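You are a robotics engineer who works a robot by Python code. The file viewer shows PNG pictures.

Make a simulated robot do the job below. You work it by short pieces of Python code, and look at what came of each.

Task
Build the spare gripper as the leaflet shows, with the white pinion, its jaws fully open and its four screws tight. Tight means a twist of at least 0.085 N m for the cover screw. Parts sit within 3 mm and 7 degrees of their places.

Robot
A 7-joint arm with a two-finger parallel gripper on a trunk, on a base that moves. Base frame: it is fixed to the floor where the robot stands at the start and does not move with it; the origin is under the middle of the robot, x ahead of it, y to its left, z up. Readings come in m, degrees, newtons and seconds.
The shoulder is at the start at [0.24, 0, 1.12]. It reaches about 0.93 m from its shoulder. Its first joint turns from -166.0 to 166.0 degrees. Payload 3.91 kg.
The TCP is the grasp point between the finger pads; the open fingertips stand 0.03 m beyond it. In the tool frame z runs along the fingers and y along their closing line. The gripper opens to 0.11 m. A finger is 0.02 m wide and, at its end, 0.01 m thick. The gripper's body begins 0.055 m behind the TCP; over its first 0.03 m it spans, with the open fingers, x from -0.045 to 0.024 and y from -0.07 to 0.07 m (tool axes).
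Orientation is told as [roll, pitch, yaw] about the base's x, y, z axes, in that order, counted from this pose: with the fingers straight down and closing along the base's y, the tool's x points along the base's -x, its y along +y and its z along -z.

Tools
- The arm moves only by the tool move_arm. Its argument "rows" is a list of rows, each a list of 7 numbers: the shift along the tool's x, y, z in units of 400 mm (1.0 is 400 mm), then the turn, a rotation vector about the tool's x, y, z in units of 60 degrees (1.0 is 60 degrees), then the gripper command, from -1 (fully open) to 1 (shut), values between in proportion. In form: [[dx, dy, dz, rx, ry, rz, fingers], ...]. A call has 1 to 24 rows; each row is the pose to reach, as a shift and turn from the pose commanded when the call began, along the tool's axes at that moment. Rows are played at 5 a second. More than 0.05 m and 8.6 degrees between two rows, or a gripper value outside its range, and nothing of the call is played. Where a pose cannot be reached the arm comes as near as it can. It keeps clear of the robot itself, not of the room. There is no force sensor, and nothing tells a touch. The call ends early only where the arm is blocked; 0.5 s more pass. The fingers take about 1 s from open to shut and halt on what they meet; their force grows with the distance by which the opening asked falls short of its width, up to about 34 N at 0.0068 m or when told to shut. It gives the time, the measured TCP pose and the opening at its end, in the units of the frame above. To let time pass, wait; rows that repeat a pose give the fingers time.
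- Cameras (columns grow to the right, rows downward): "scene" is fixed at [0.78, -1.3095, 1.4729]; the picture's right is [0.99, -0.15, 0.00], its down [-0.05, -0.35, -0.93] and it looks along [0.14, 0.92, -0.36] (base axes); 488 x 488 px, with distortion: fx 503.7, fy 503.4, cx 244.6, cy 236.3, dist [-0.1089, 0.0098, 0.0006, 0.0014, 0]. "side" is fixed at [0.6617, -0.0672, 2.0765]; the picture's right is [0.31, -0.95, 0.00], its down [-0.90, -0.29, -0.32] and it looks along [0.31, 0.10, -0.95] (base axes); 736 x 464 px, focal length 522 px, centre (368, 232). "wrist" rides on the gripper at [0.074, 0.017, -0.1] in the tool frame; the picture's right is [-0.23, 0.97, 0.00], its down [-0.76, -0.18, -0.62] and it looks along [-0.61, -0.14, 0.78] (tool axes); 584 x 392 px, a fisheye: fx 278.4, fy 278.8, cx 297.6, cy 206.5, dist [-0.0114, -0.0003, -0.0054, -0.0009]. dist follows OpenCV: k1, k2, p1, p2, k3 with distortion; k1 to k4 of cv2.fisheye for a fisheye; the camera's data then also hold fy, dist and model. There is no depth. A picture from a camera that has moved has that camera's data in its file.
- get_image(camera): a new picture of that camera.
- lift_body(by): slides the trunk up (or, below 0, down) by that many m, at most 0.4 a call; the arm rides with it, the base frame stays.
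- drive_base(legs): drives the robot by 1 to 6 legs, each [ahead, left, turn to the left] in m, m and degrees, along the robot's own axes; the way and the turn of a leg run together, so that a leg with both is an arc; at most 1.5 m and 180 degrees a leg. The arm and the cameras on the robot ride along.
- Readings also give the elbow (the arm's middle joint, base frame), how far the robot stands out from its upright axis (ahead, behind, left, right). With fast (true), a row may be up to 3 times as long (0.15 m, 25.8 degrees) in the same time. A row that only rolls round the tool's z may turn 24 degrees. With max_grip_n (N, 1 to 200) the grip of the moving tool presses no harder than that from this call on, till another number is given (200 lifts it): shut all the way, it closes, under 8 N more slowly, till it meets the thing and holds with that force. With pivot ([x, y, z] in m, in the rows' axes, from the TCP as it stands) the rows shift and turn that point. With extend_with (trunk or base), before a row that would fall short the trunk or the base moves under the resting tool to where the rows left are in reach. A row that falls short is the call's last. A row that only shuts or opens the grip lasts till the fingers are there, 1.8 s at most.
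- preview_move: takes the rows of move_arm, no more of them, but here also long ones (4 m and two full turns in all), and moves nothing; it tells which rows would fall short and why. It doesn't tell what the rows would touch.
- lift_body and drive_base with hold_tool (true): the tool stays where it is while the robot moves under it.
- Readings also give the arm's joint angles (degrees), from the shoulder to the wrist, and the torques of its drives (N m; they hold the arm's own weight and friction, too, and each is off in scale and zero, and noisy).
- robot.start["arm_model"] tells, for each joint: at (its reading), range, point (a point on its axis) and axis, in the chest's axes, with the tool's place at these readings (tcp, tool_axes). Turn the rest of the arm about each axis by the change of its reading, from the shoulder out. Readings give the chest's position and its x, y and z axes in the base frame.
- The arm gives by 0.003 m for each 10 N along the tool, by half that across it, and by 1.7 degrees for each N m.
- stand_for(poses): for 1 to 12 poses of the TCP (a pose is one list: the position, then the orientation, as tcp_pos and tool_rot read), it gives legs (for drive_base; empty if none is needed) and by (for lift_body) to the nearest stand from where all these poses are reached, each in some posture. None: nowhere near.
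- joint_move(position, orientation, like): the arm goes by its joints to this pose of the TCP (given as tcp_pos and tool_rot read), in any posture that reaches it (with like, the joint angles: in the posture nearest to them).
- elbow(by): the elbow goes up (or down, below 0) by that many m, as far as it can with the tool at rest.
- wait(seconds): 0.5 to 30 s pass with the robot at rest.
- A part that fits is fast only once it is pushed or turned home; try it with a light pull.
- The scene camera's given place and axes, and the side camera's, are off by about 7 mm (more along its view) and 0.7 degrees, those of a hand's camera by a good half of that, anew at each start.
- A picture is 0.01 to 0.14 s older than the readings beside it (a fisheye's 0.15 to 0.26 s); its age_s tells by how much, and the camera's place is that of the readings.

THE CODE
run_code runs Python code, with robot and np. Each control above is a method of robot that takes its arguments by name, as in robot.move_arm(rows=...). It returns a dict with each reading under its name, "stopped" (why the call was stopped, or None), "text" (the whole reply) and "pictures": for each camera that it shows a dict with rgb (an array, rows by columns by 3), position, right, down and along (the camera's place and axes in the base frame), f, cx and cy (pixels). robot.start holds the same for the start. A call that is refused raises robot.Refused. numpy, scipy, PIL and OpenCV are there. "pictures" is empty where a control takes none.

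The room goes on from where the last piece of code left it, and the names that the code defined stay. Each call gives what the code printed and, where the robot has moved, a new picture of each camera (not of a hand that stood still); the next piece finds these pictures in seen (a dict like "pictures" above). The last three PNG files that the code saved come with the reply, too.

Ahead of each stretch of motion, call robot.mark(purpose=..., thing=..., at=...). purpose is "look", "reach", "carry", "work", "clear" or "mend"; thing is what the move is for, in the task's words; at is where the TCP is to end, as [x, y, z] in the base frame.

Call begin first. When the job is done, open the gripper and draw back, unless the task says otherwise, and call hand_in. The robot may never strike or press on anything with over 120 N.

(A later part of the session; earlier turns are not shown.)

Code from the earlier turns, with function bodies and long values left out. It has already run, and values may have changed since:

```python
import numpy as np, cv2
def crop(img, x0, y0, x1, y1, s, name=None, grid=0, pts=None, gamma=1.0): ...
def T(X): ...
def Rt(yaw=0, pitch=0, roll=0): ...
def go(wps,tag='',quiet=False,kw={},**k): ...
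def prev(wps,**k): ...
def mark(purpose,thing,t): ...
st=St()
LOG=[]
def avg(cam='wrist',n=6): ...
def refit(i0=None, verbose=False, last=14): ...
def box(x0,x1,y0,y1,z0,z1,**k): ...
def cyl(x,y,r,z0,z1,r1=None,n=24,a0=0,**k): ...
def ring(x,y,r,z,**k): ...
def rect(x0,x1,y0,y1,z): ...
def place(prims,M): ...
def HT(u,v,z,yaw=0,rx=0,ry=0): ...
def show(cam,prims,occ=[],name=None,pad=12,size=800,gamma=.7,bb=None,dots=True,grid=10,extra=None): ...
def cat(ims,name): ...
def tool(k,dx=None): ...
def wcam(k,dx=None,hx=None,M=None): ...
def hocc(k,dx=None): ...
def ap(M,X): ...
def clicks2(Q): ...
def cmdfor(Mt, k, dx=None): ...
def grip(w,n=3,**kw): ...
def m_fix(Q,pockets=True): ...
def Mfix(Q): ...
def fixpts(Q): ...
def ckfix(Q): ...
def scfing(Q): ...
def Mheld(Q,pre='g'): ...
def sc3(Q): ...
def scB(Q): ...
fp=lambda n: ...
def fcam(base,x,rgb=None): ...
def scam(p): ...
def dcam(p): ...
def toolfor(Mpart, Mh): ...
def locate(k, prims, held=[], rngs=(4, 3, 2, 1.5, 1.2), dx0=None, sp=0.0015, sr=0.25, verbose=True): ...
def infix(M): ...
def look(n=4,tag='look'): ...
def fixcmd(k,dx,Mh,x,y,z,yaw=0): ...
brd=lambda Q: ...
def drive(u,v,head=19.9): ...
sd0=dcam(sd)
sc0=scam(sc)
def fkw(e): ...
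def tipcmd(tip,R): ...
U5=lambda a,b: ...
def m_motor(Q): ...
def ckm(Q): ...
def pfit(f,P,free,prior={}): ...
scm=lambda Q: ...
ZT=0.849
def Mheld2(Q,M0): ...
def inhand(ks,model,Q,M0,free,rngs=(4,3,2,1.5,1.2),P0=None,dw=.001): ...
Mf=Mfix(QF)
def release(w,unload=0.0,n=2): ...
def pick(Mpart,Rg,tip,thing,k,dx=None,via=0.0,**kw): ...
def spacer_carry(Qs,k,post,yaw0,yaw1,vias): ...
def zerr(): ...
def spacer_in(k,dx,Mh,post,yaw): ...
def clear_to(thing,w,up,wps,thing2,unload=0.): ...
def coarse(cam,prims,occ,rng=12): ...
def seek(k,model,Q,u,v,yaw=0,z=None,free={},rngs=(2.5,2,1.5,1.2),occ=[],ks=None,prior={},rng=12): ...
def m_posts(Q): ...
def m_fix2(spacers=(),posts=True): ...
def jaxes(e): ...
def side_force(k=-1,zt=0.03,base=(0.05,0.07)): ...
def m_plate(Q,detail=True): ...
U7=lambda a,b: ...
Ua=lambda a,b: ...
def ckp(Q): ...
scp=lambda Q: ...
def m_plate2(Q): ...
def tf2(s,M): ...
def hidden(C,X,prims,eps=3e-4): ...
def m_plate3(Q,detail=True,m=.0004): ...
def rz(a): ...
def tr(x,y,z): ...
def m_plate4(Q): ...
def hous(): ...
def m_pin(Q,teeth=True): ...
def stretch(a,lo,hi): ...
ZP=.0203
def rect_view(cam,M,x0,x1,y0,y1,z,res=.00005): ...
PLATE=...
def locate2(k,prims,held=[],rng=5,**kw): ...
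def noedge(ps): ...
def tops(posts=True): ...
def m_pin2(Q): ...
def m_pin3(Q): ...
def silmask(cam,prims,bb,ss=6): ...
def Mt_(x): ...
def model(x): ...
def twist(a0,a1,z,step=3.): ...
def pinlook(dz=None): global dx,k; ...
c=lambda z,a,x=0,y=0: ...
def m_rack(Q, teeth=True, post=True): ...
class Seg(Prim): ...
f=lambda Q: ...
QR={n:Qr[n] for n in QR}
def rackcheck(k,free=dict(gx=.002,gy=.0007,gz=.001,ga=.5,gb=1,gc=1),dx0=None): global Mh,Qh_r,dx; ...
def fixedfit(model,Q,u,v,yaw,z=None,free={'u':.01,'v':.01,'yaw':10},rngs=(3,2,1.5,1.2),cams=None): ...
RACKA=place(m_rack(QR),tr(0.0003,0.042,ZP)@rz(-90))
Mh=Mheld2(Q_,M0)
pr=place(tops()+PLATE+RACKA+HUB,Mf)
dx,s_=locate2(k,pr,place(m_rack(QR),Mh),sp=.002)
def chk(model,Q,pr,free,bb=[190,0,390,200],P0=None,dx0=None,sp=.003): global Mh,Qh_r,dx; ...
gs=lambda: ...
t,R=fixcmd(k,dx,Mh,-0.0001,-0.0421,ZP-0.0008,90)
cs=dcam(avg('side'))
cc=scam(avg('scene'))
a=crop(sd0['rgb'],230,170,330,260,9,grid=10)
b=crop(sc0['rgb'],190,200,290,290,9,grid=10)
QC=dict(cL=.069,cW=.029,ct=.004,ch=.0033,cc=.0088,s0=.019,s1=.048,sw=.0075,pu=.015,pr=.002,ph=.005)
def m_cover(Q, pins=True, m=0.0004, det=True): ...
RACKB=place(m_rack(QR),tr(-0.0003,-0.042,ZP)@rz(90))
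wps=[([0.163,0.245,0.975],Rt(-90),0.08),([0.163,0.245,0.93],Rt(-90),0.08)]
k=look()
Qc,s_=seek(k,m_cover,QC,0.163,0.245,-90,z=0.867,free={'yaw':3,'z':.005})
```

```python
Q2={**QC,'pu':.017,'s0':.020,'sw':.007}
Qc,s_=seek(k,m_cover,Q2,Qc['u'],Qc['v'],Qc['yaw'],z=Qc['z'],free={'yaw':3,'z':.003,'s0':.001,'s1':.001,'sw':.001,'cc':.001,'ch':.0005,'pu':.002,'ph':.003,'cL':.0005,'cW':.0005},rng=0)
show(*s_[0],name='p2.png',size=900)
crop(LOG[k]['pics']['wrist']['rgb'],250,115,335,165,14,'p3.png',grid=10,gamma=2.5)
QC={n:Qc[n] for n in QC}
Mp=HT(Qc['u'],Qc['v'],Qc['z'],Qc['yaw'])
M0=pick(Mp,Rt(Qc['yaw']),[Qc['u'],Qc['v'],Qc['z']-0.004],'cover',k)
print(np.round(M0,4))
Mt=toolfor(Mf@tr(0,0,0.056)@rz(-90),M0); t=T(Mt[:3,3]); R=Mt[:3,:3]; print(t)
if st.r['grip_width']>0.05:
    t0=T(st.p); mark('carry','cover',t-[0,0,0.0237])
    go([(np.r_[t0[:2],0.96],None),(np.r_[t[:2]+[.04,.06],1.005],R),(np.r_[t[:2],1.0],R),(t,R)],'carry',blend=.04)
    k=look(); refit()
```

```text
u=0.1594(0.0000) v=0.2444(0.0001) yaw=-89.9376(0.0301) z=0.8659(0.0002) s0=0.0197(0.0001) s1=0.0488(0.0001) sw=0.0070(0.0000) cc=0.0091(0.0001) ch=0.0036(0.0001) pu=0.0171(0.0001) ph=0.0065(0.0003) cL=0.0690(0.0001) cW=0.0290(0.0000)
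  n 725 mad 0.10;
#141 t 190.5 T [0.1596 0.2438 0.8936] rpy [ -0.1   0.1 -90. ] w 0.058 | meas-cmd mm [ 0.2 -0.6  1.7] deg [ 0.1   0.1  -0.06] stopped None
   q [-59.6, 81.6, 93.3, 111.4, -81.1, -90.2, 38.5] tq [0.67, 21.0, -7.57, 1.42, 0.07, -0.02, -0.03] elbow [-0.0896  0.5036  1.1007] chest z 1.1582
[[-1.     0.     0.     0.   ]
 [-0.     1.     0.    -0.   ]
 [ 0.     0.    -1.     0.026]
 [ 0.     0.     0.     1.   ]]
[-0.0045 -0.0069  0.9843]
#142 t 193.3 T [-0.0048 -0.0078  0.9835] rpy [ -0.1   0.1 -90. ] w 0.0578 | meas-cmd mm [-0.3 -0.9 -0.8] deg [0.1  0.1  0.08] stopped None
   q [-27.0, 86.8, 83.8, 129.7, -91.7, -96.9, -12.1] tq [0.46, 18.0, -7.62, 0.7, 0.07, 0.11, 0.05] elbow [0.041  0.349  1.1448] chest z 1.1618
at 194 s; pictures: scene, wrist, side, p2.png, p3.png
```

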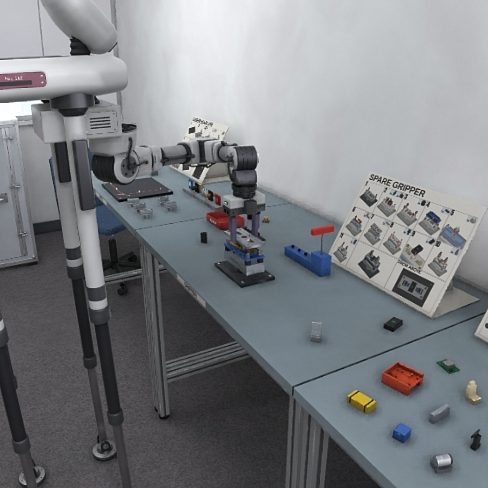

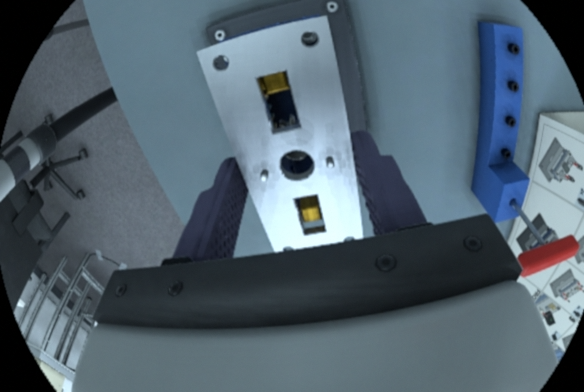

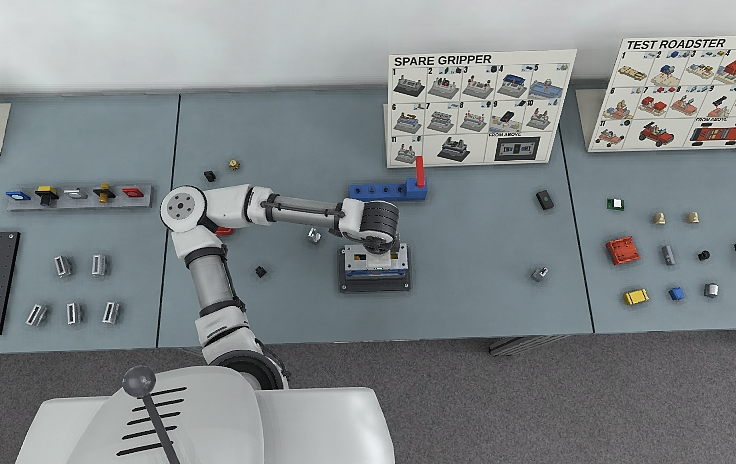

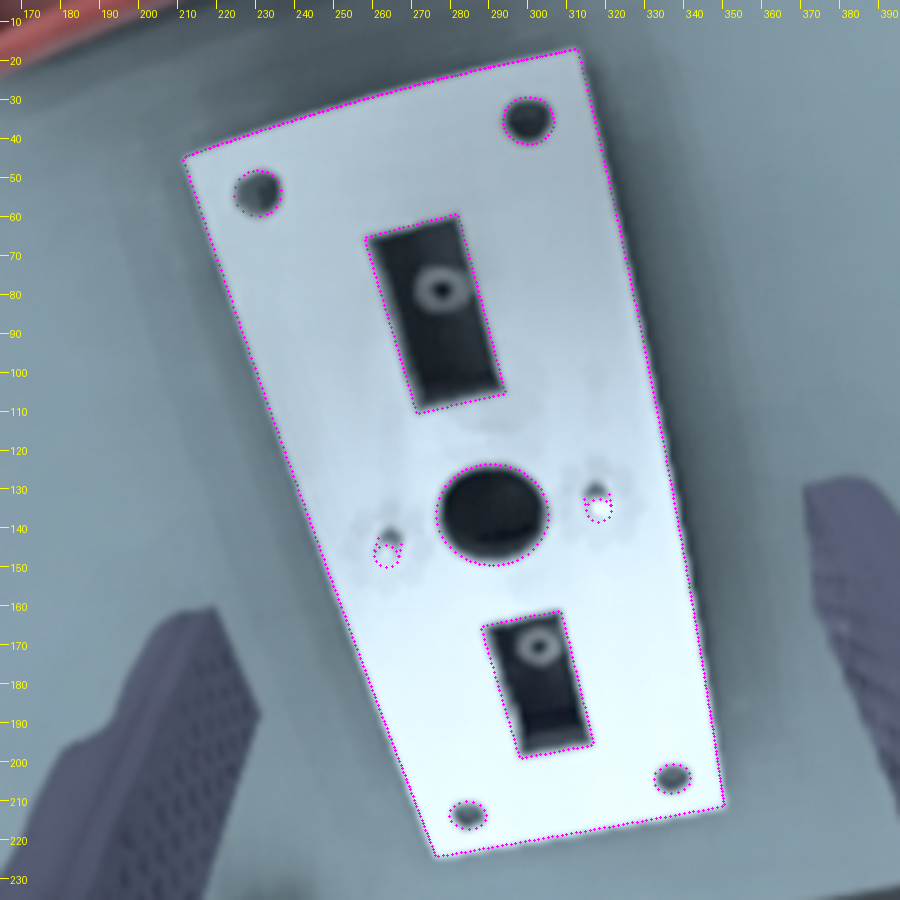

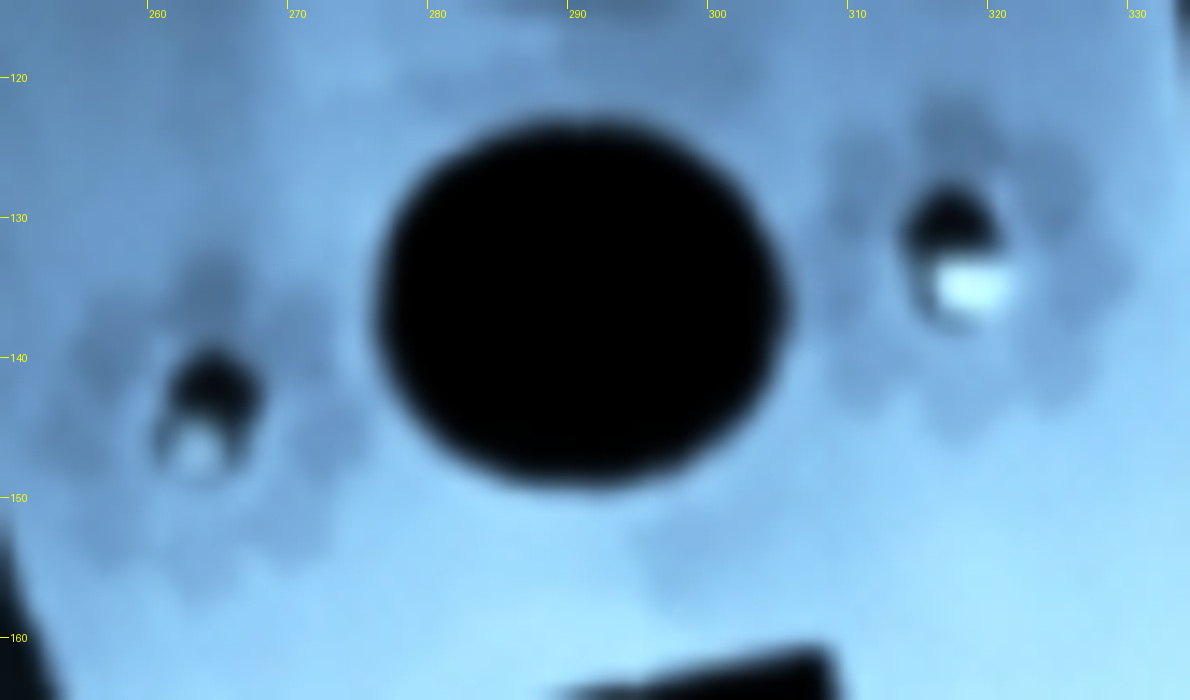

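```python
def cov_occ(Q,m=.0005):
    t=Q['ct']; L=Q['cL']+m; Wd=Q['cW']+m; sw=Q['sw']-m
    return noedge([box(-L,L,sw,Wd,0,t),box(-L,L,-Wd,-sw,0,t),box(-L,-Q['s1']+m,-Wd,Wd,0,t),box(Q['s1']-m,L,-Wd,Wd,0,t),box(-Q['s0']-m,Q['s0']+m,-Wd,Wd,0,t)])
FC=dict(gx=.002,gy=.0006,gz=.002,ga=1,gb=2,gc=.5)
Qh_r,s1=inhand([k],m_cover,QC,M0,FC,rngs=(4,3,2,1.5,1.2)); Mh=Mheld2(Qh_r,M0)
pr=place(tops(posts=False)+RACKA+RACKB+noedge([box(-.029,.029,-.069,.069,-.028,0)]+PLATE),Mf)
dx,s_=locate2(k,pr,place(cov_occ(QC),Mh))
print(infix(tool(k,dx)@Mh),side_force(),'zerr',round(zerr()*1000,1))
cat([show(*s1[0],size=900,pad=5),show(*s_,size=900,bb=[190,0,400,250])],'p1.png')
```

```text
gx=0.0002(0.0000) gy=0.0001(0.0000) gz=-0.0009(0.0001) ga=-0.3343(0.2127) gb=-0.4514(0.0897) gc=0.0366(0.0267)
  n 783 mad 0.10;
coarse [ 0.5 -0.5]
dx143=-0.0013(0.0001) dy143=-0.0013(0.0001) dz143=-0.0004(0.0002) ra143=0.4777(0.0802) rb143=-0.4952(0.0892) rc143=-0.1435(0.0868)
  n 112 mad 0.19;
(array([-0.69, -1.67, 54.74]), array([  0.11,   0.09, -90.13])) [ 0.1 -0.4] zerr -0.1
at 194 s; pictures: p1.png
```

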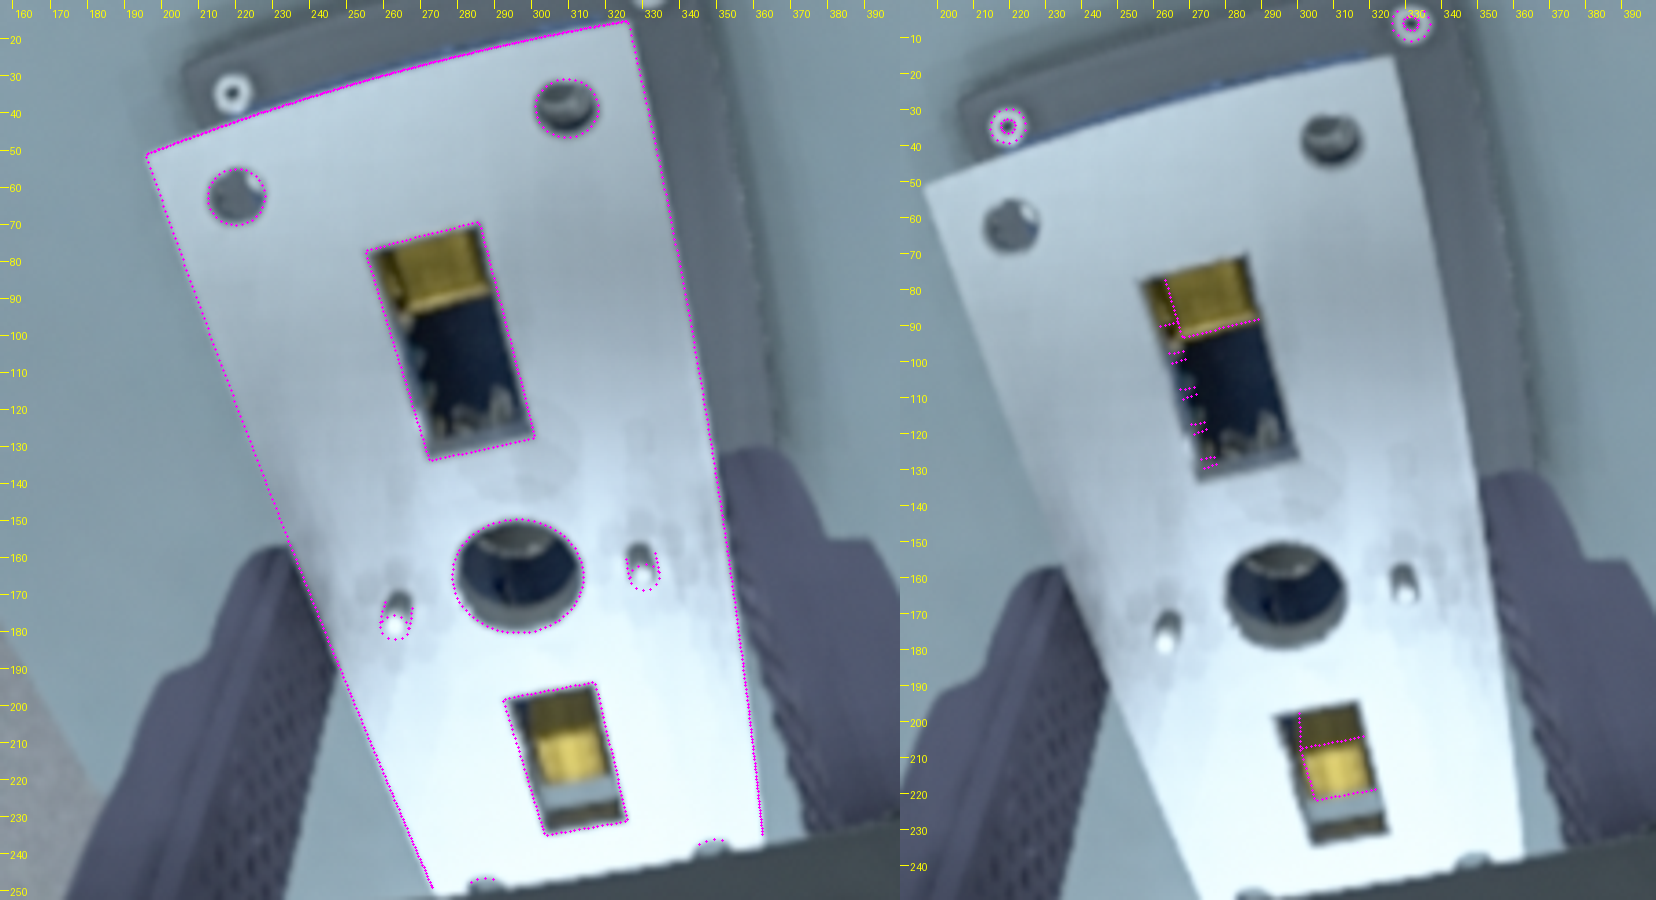

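```python
def covchk(dx0=None,bb=[190,0,400,250]):
    global Qh_r,Mh,dx
    Qh_r,s1=inhand([k],m_cover,QC,M0,FC,rngs=(3,2,1.5,1.2),P0=gs()); Mh=Mheld2(Qh_r,M0)
    if dx0 is None: dx,s_=locate2(k,pr,place(cov_occ(QC),Mh))
    else: dx,s_=locate(k,pr,place(cov_occ(QC),Mh),dx0=dx0,rngs=(3,2,1.5,1.2),sp=.003)
    print(infix(tool(k,dx)@Mh),side_force(),'zerr',round(zerr()*1000,1))
    cat([show(*s1[0],size=900,pad=5),show(*s_,size=900,bb=bb)],'p1.png')
t,R=fixcmd(k,dx,Mh,0,0,0.0510,-90); print(t,T(st.p))
go([(t,R)],'cover',acc=0.003)
k=look(); covchk()
```

```text
[-0.0034 -0.0056  0.9806] [-0.0042 -0.0073  0.9844]
#144 t 194.5 T [-0.0031 -0.0063  0.982 ] rpy [ -0.1   0.1 -90. ] w 0.0578 | meas-cmd mm [ 0.3 -0.7  1.4] deg [ 0.13 -0.06 -0.02] stopped None
   q [-27.4, 86.5, 84.1, 129.7, -91.3, -96.8, -11.7] tq [-0.56, 17.78, -7.08, 0.78, 0.16, -0.1, 0.05] elbow [0.0348 0.3528 1.1443] chest z 1.1619
gx=0.0003(0.0000) gy=0.0001(0.0000) gz=-0.0009(0.0001) ga=-0.2933(0.2142) gb=-0.4198(0.0897) gc=0.0238(0.0267)
  n 778 mad 0.10;
coarse [-0.5 -0.5]
dx145=-0.0017(0.0001) dy145=-0.0013(0.0001) dz145=-0.0002(0.0002) ra145=0.5252(0.0805) rb145=-0.7559(0.0827) rc145=-0.2145(0.0888)
  n 114 mad 0.21;
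(array([-0.21, -0.06, 51.2 ]), array([  0.3 ,   0.08, -90.08])) [-1.1 -1.1] zerr 1.1
at 195 s; pictures: scene, wrist, side, p1.png
```

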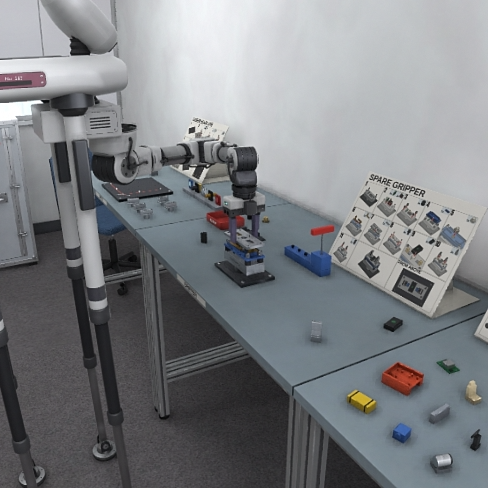

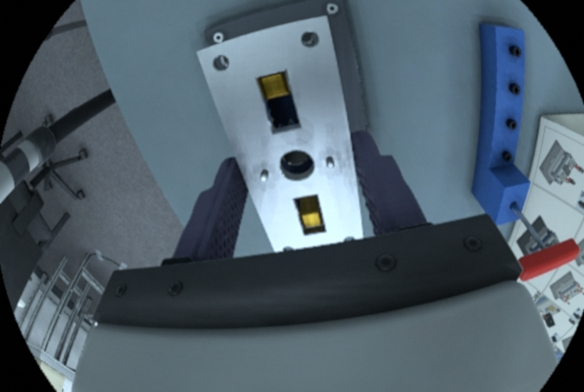

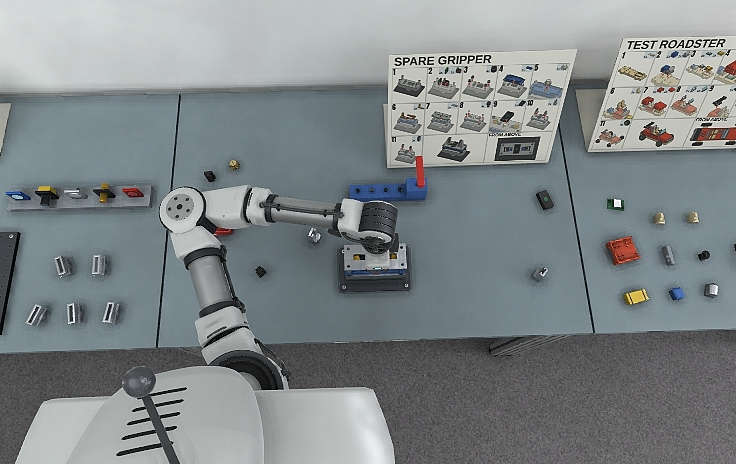

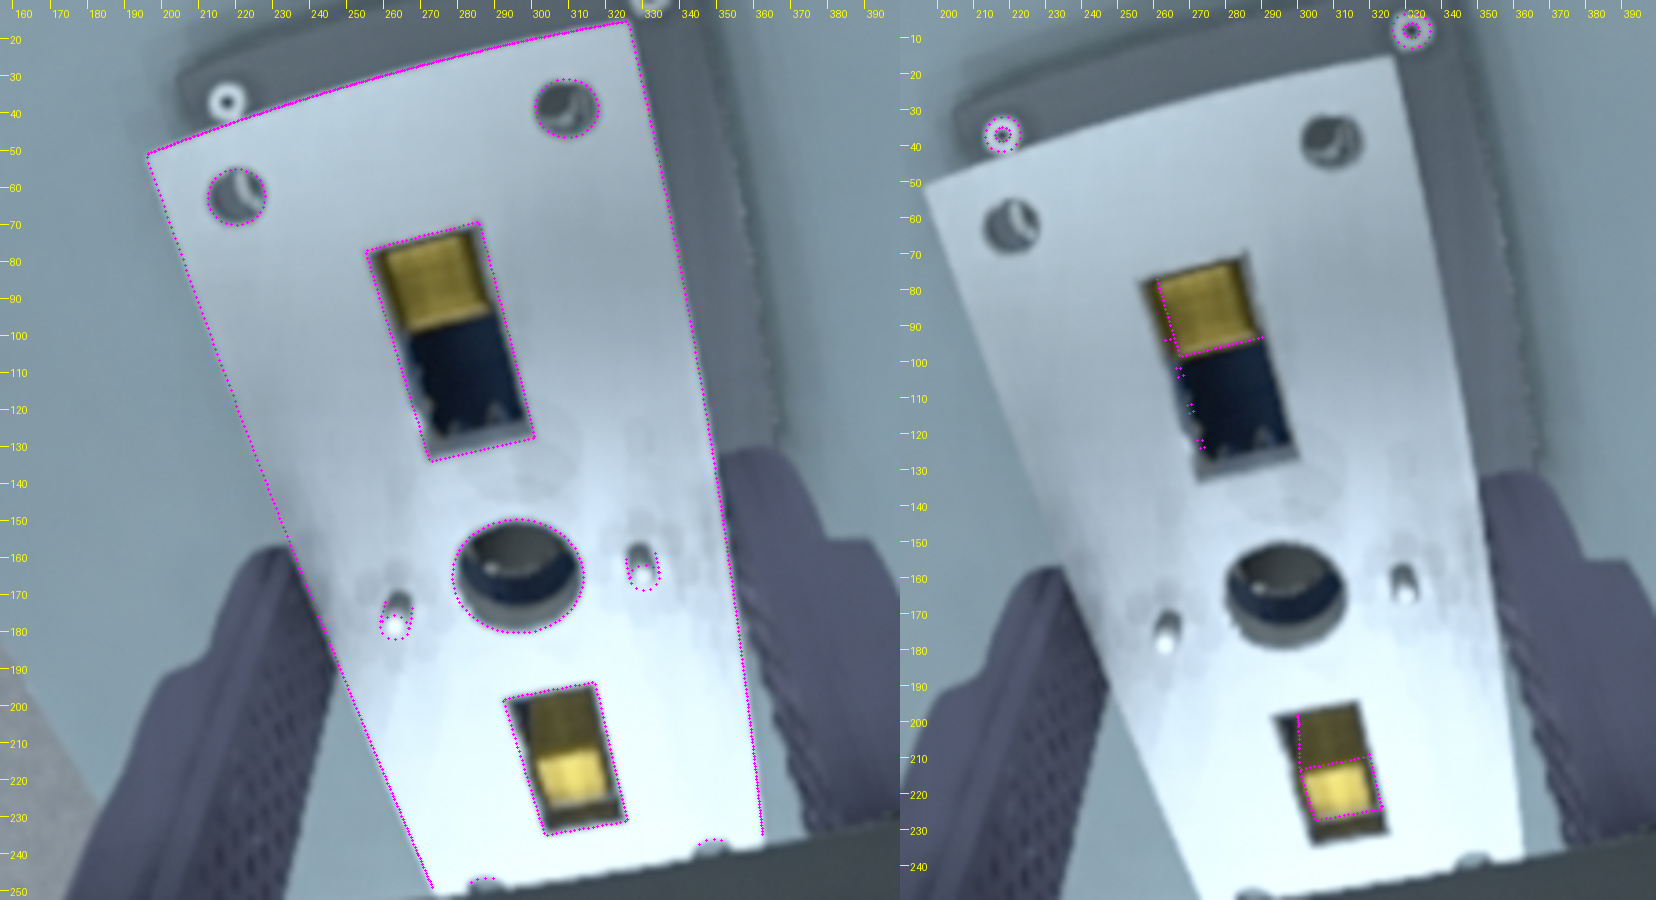

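```python
t,R=fixcmd(k,dx,Mh,0,0,0.0425,-90); print(t,T(st.p))
go([(t,R)],'cover',acc=0.002); LOG[-1]['contact']=True
k=look(); LOG[-1]['contact']=True; covchk(dx0=dx)
```

```text
[-0.0031 -0.0055  0.9719] [-0.0034 -0.0056  0.9806]
#146 t 196.0 T [-0.0033 -0.0045  0.9721] rpy [ -0.5  -0.3 -90. ] w 0.0578 | meas-cmd mm [-0.3  1.   0.2] deg [-0.19  0.04 -0.11] stopped None
   q [-27.9, 85.6, 85.2, 129.9, -90.1, -96.1, -11.3] tq [0.1, 18.06, -7.55, 0.78, 0.13, 0.15, -0.06] elbow [0.0351 0.3528 1.1361] chest z 1.1618
gx=0.0002(0.0000) gy=0.0001(0.0000) gz=-0.0009(0.0001) ga=-0.3808(0.2205) gb=-0.4672(0.1034) gc=0.0267(0.0278)
  n 772 mad 0.10;
dx147=-0.0012(0.0001) dy147=-0.0002(0.0001) dz147=0.0005(0.0002) ra147=0.0266(0.0628) rb147=-0.5642(0.0790) rc147=-0.2523(0.0710)
  n 151 mad 0.21;
(array([ 0.35,  0.86, 43.25]), array([ -0.28,  -0.55, -90.04])) [-0.2  0. ] zerr 0.4
at 197 s; pictures: scene, wrist, side, p1.png
```

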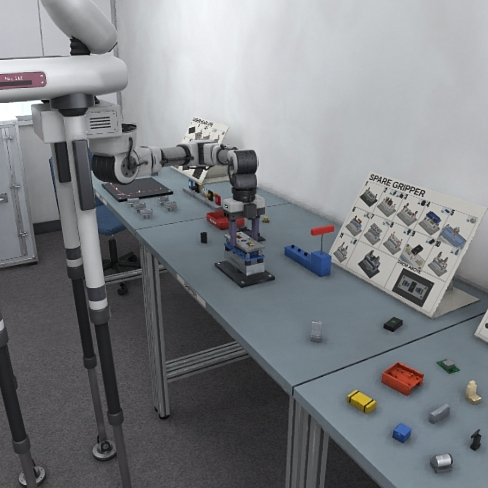

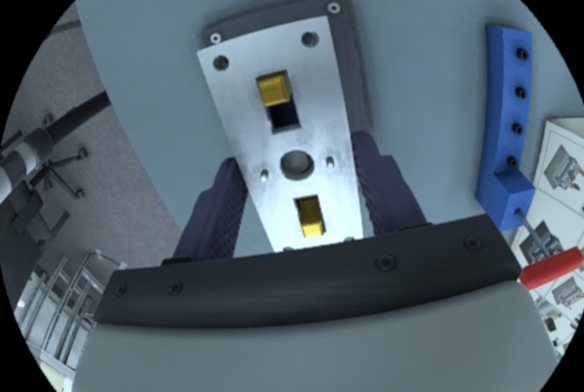

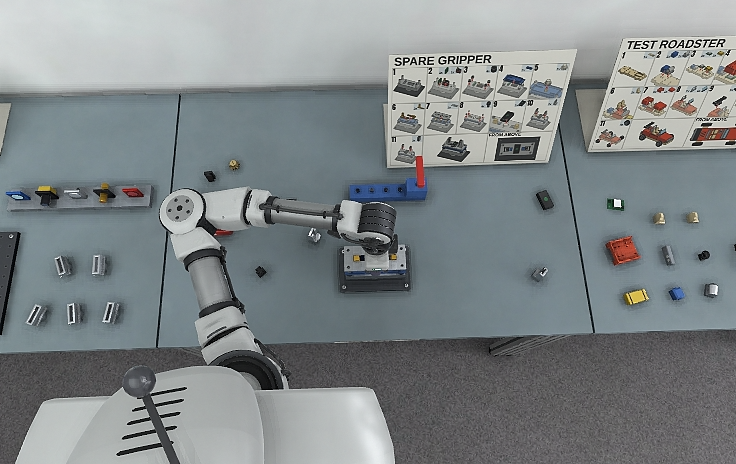

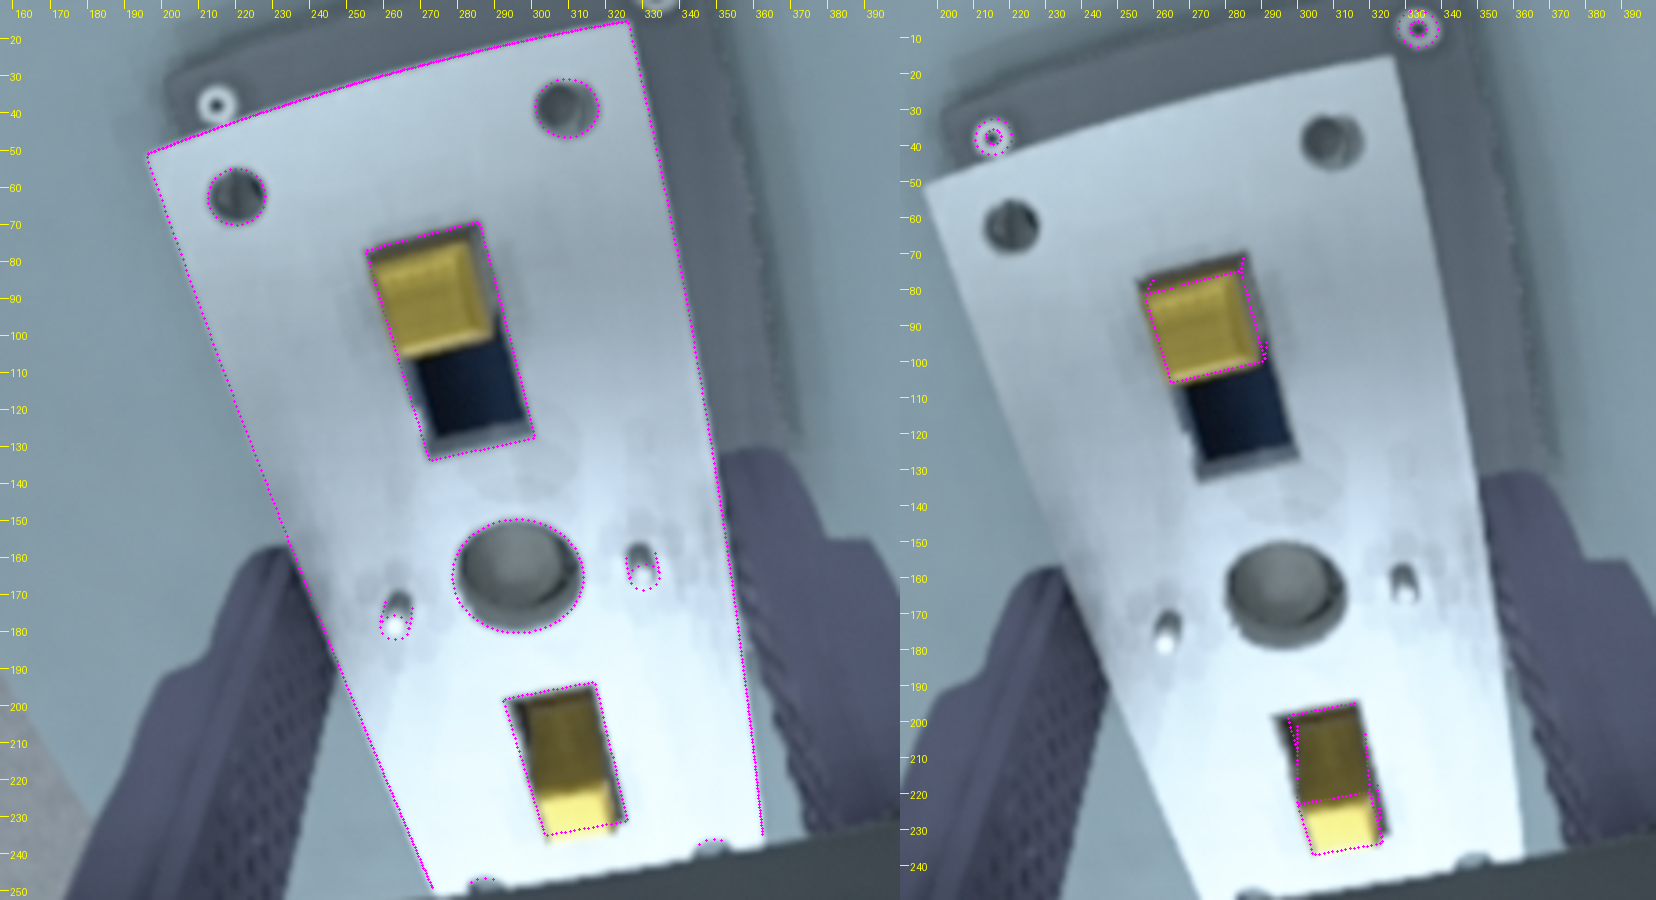

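```python
t,R=fixcmd(k,dx,Mh,0,0.0001,0.0338,-90); print(t,T(st.p)); t0=T(st.p)
go([(np.r_[t[:2],t0[2]-0.002],R),(t,R)],'cover',acc=0.002,blend=.001); LOG[-1]['contact']=True
k=look(); LOG[-1]['contact']=True
pr=place(tops(posts=False)+RACKA+RACKB+[cyl(0,0,.008,ZP+.008,ZP+.0192,use='t')]+noedge([box(-.029,.029,-.069,.069,-.028,0)]+PLATE),Mf)
def cov_occ(Q,m=.0005):
    t=Q['ct']; L=Q['cL']+m; Wd=Q['cW']+m; sw=Q['sw']-m
    o=noedge([box(-L,L,sw,Wd,0,t),box(-L,L,-Wd,-sw,0,t),box(-L,-Q['s1']+m,-Wd,Wd,0,t),box(Q['s1']-m,L,-Wd,Wd,0,t),box(-Q['s0']-m,Q['s0']+m,-Wd,Wd,0,t)])
    return o
covchk(dx0=dx)
```

```text
[-0.0035 -0.0065  0.9625] [-0.0031 -0.0055  0.9719]
#148 t 197.5 T [-0.0038 -0.007   0.964 ] rpy [ -0.4   0.1 -90. ] w 0.0578 | meas-cmd mm [-0.3 -0.5  1.5] deg [-0.34  0.22 -0.14] stopped None
   q [-27.5, 85.2, 86.5, 129.9, -88.9, -95.9, -11.6] tq [-0.94, 17.78, -6.58, 0.35, 0.16, -0.27, 0.0] elbow [0.0385 0.3508 1.1352] chest z 1.1618
gx=0.0002(0.0000) gy=0.0001(0.0000) gz=-0.0009(0.0001) ga=-0.3002(0.2218) gb=-0.3858(0.0929) gc=0.0189(0.0273)
  n 773 mad 0.10;
dx149=-0.0009(0.0001) dy149=-0.0006(0.0001) dz149=0.0006(0.0002) ra149=0.1698(0.0673) rb149=-0.1154(0.0666) rc149=-0.5093(0.0563)
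  n 196 mad 0.21;
(array([ 0.14, -0.19, 33.93]), array([ -0.37,   0.23, -90.26])) [-1.  -2.1] zerr 1.6
at 198 s; pictures: scene, wrist, side, p1.png
```

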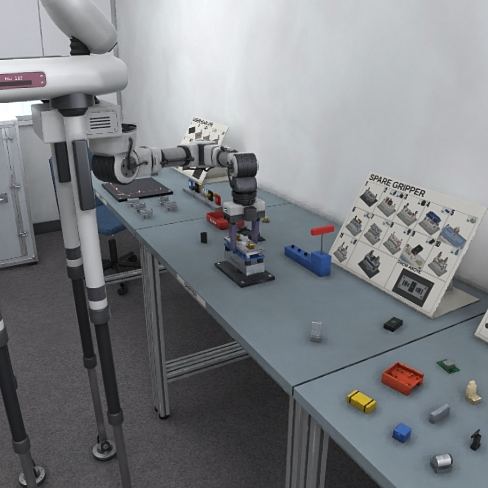

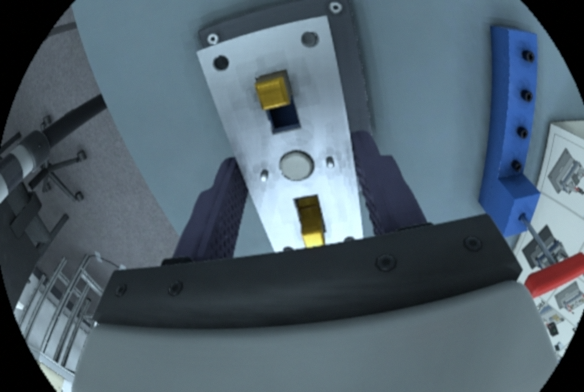

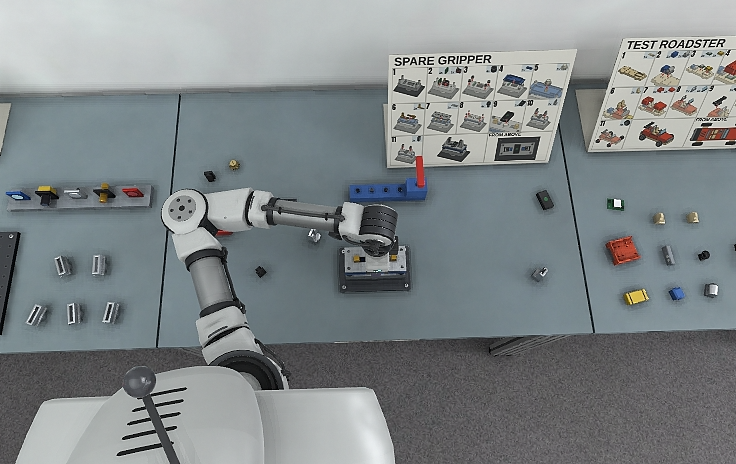

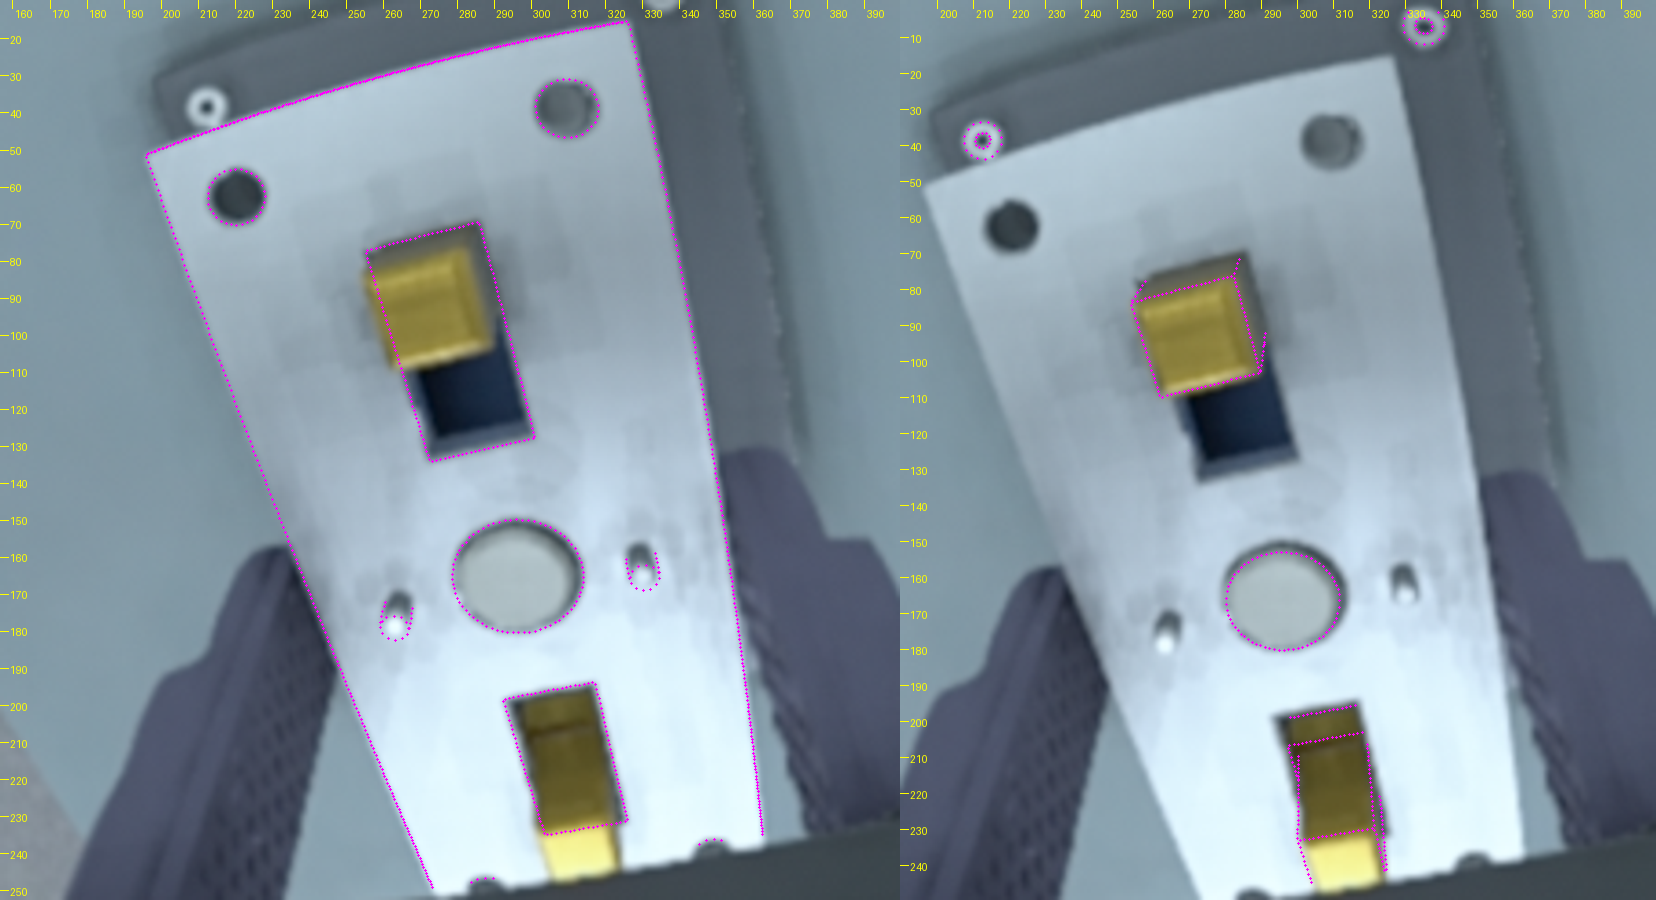

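```python
t,R=fixcmd(k,dx,Mh,0,0.0,0.0308,-90); print(t,T(st.p))
go([(t,R)],'cover',acc=0.002); LOG[-1]['contact']=True
k=look(); LOG[-1]['contact']=True
covchk(dx0=np.array(dx)+[0,0,.001,0,0,0])
crop(LOG[k]['pics']['wrist']['rgb'],460,10,584,300,4,'p2.png',grid=20,gamma=.7)
cs=dcam(avg('side')); cc=scam(avg('scene'))
a=crop(cs['rgb'],340,145,440,215,10,grid=10); b=crop(cc['rgb'],275,215,345,285,10,grid=10); cat([a,b],'p3.png')
```

```text
[-0.0039 -0.0062  0.9594] [-0.0035 -0.0065  0.9625]
#150 t 198.7 T [-0.0044 -0.0066  0.9623] rpy [  0.1   0.1 -89.7] w 0.0578 | meas-cmd mm [-0.5 -0.3  2.9] deg [-0.12  0.08 -0.11] stopped None
   q [-27.4, 85.1, 86.8, 130.1, -88.3, -95.8, -12.1] tq [-1.34, 17.85, -6.11, 0.0, 0.38, -0.57, -0.04] elbow [0.0342 0.3507 1.1347] chest z 1.161
gx=0.0002(0.0000) gy=0.0001(0.0000) gz=-0.0010(0.0001) ga=-0.5879(0.2297) gb=-0.4695(0.1041) gc=0.0085(0.0280)
  n 755 mad 0.11;
dx151=-0.0012(0.0001) dy151=-0.0011(0.0001) dz151=0.0023(0.0002) ra151=0.4608(0.0609) rb151=-0.0036(0.0673) rc151=-0.6117(0.0547)
  n 217 mad 0.23;
(array([-0.35, -0.34, 32.35]), array([ -0.4 ,   0.21, -90.11])) [-2.3 -2. ] zerr 2.5
at 199 s; pictures: scene, wrist, side, p1.png, p2.png, p3.png
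```

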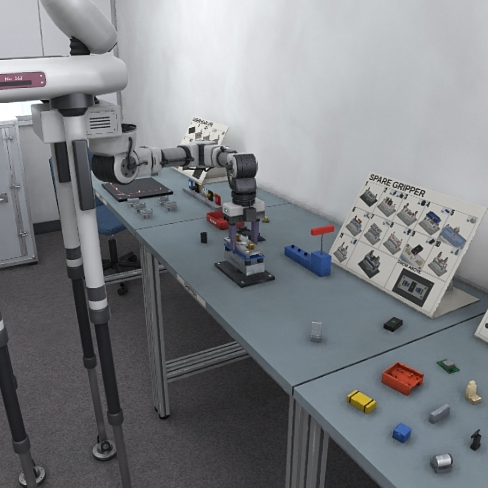

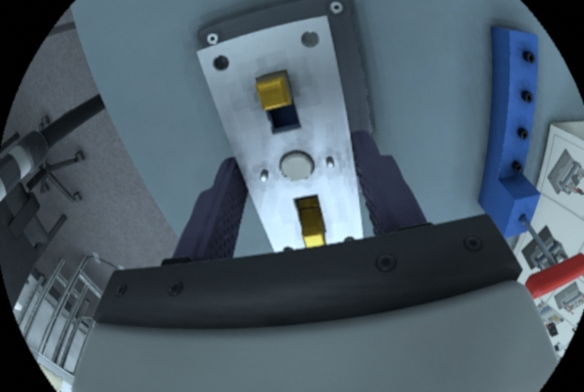

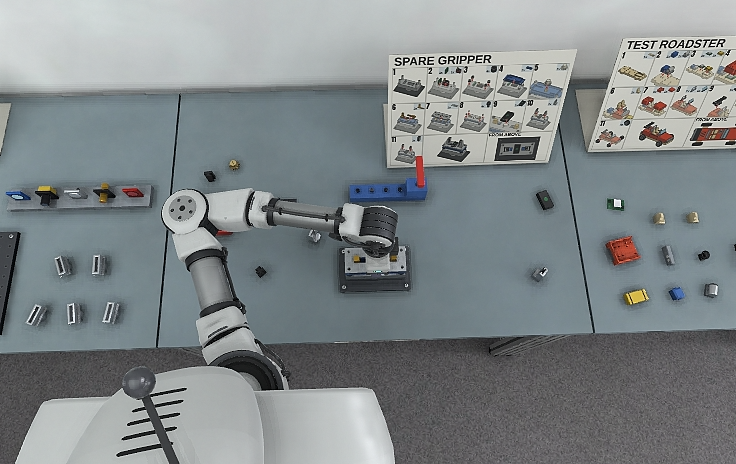

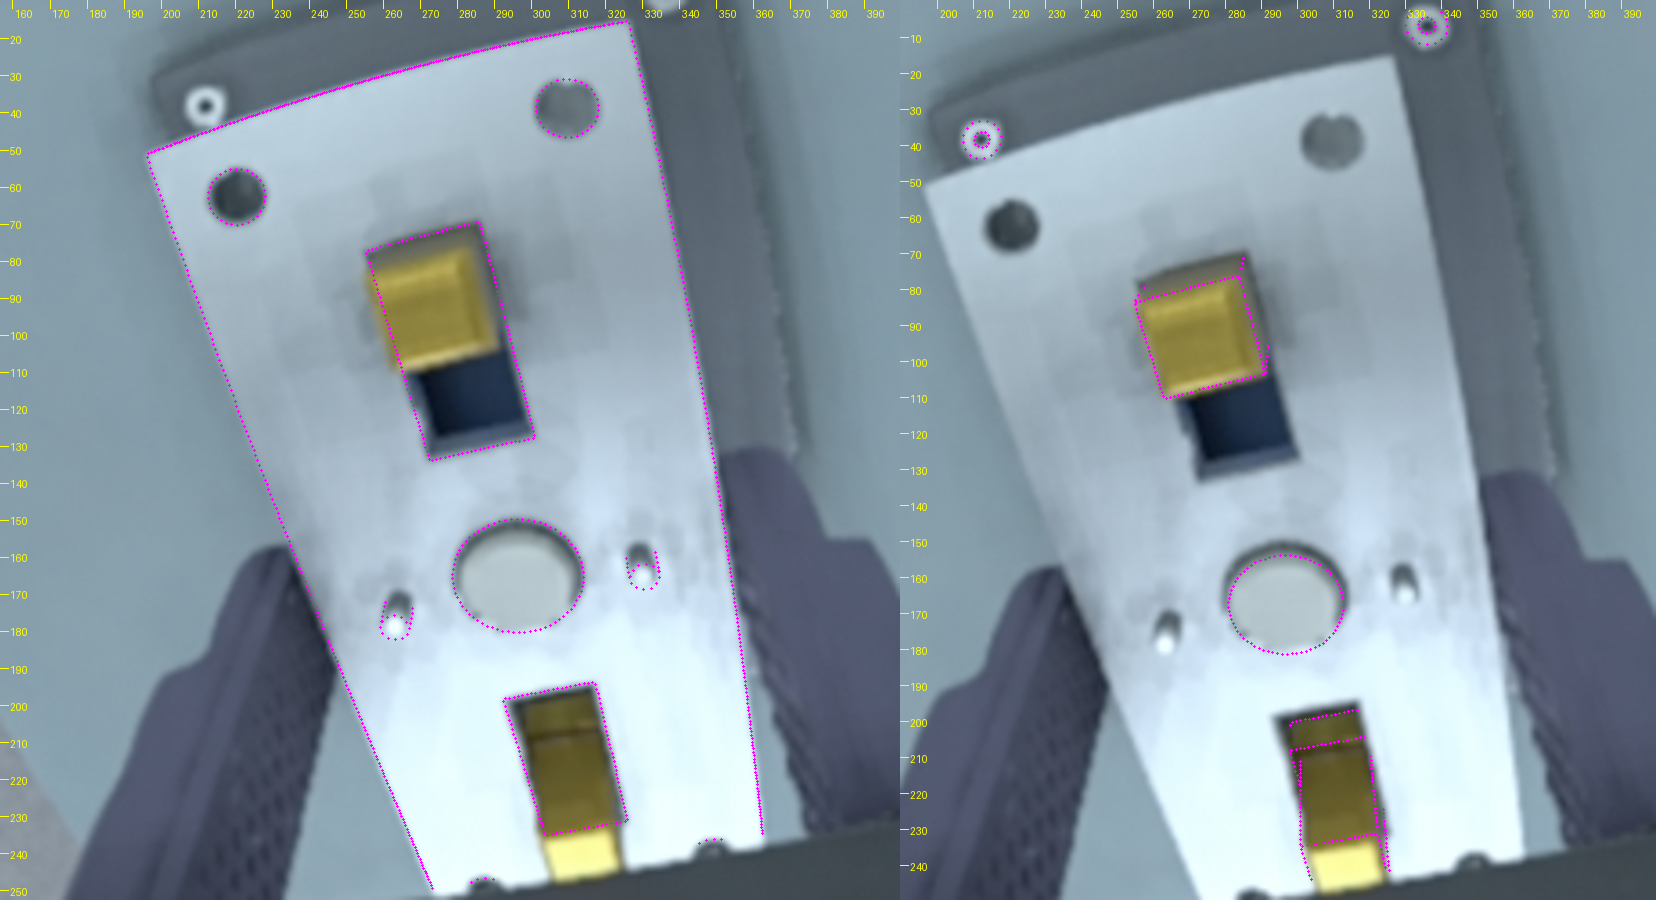

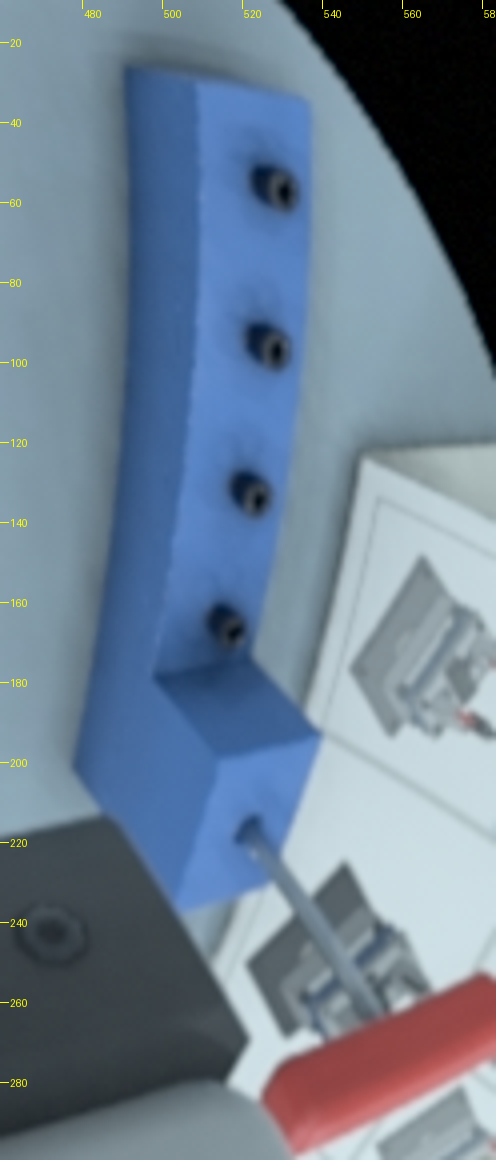

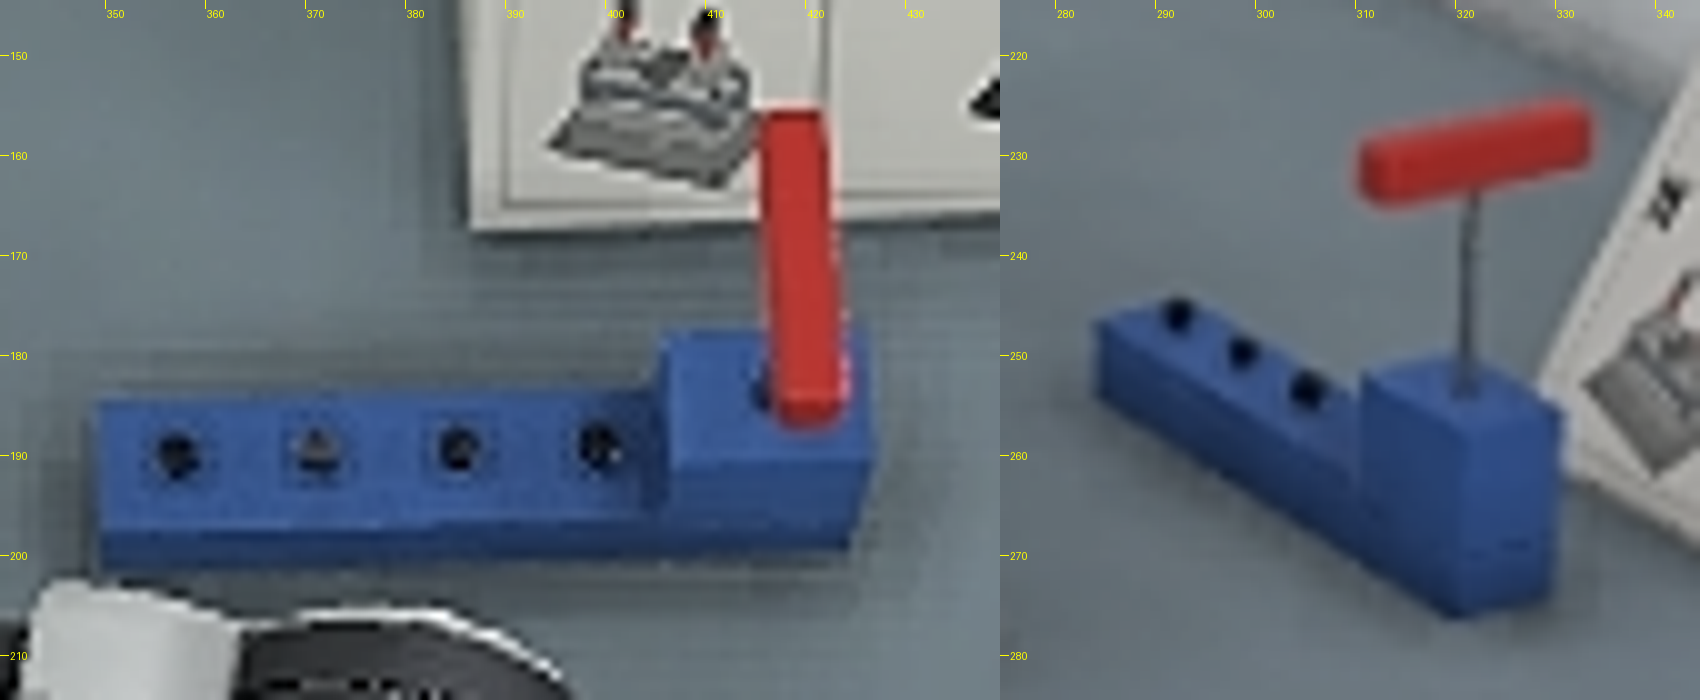

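```python
ks=[117,132,143,151]
def U(k,uv): return (wcam(k,LOG[k].get('dx')),uv)
cat([crop(LOG[j]['pics']['wrist']['rgb'],455,0,584,310,3.3,grid=20,gamma=.7) for j in ks],'p1.png')
QH=dict(hu=.19,hw=.018,v0=.052,v1=-.094,v2=-.142,h1=.026,h2=.06,sv=.030,sp=.035,sR=.0048,sh=.008,dv=-.119,dz=.135,dL=.04,dw=.008,dh=.016,dyaw=0.,dr=.0025,hy=0.,du=0.)
def m_hold(Q,screws=(0,1,2,3),driver=True):
    w=Q['hw']; o=[box(-w,w,Q['v1'],Q['v0'],0,Q['h1']),box(-w,w,Q['v2'],Q['v1'],0,Q['h2'])]
    o=[box(-w,w,Q['v1']-.001,Q['v0'],0,Q['h1'],use='bt'),box(-w,w,Q['v2'],Q['v1'],Q['h1']-.001,Q['h2'],use='tv')]
    o+=[cyl(0,Q['sv']-i*Q['sp'],Q['sR'],Q['h1'],Q['h1']+Q['sh'],n=16) for i in screws]
    if driver: o+=place([cyl(0,0,Q['dr'],Q['h2'],Q['dz']-Q['dh'],n=12,use='v'),box(-Q['dL'],Q['dL'],-Q['dw'],Q['dw'],Q['dz']-Q['dh'],Q['dz'])],tr(Q['du'],Q['dv'],0)@rz(Q['dyaw']))
    return o
MH=lambda Q:HT(Q['hu'],0,ZT,Q['hy'])
cams=lambda:[(wcam(j,LOG[j].get('dx')),hocc(j,LOG[j].get('dx'))) for j in ks]+[(cs,[]),(cc,[])]
cat([show(c_,place(m_hold(QH),MH(QH)),o,size=600) for c_,o in cams()[3:]],'p2.png')
```

```text
at 199 s; pictures: p1.png, p2.png
```

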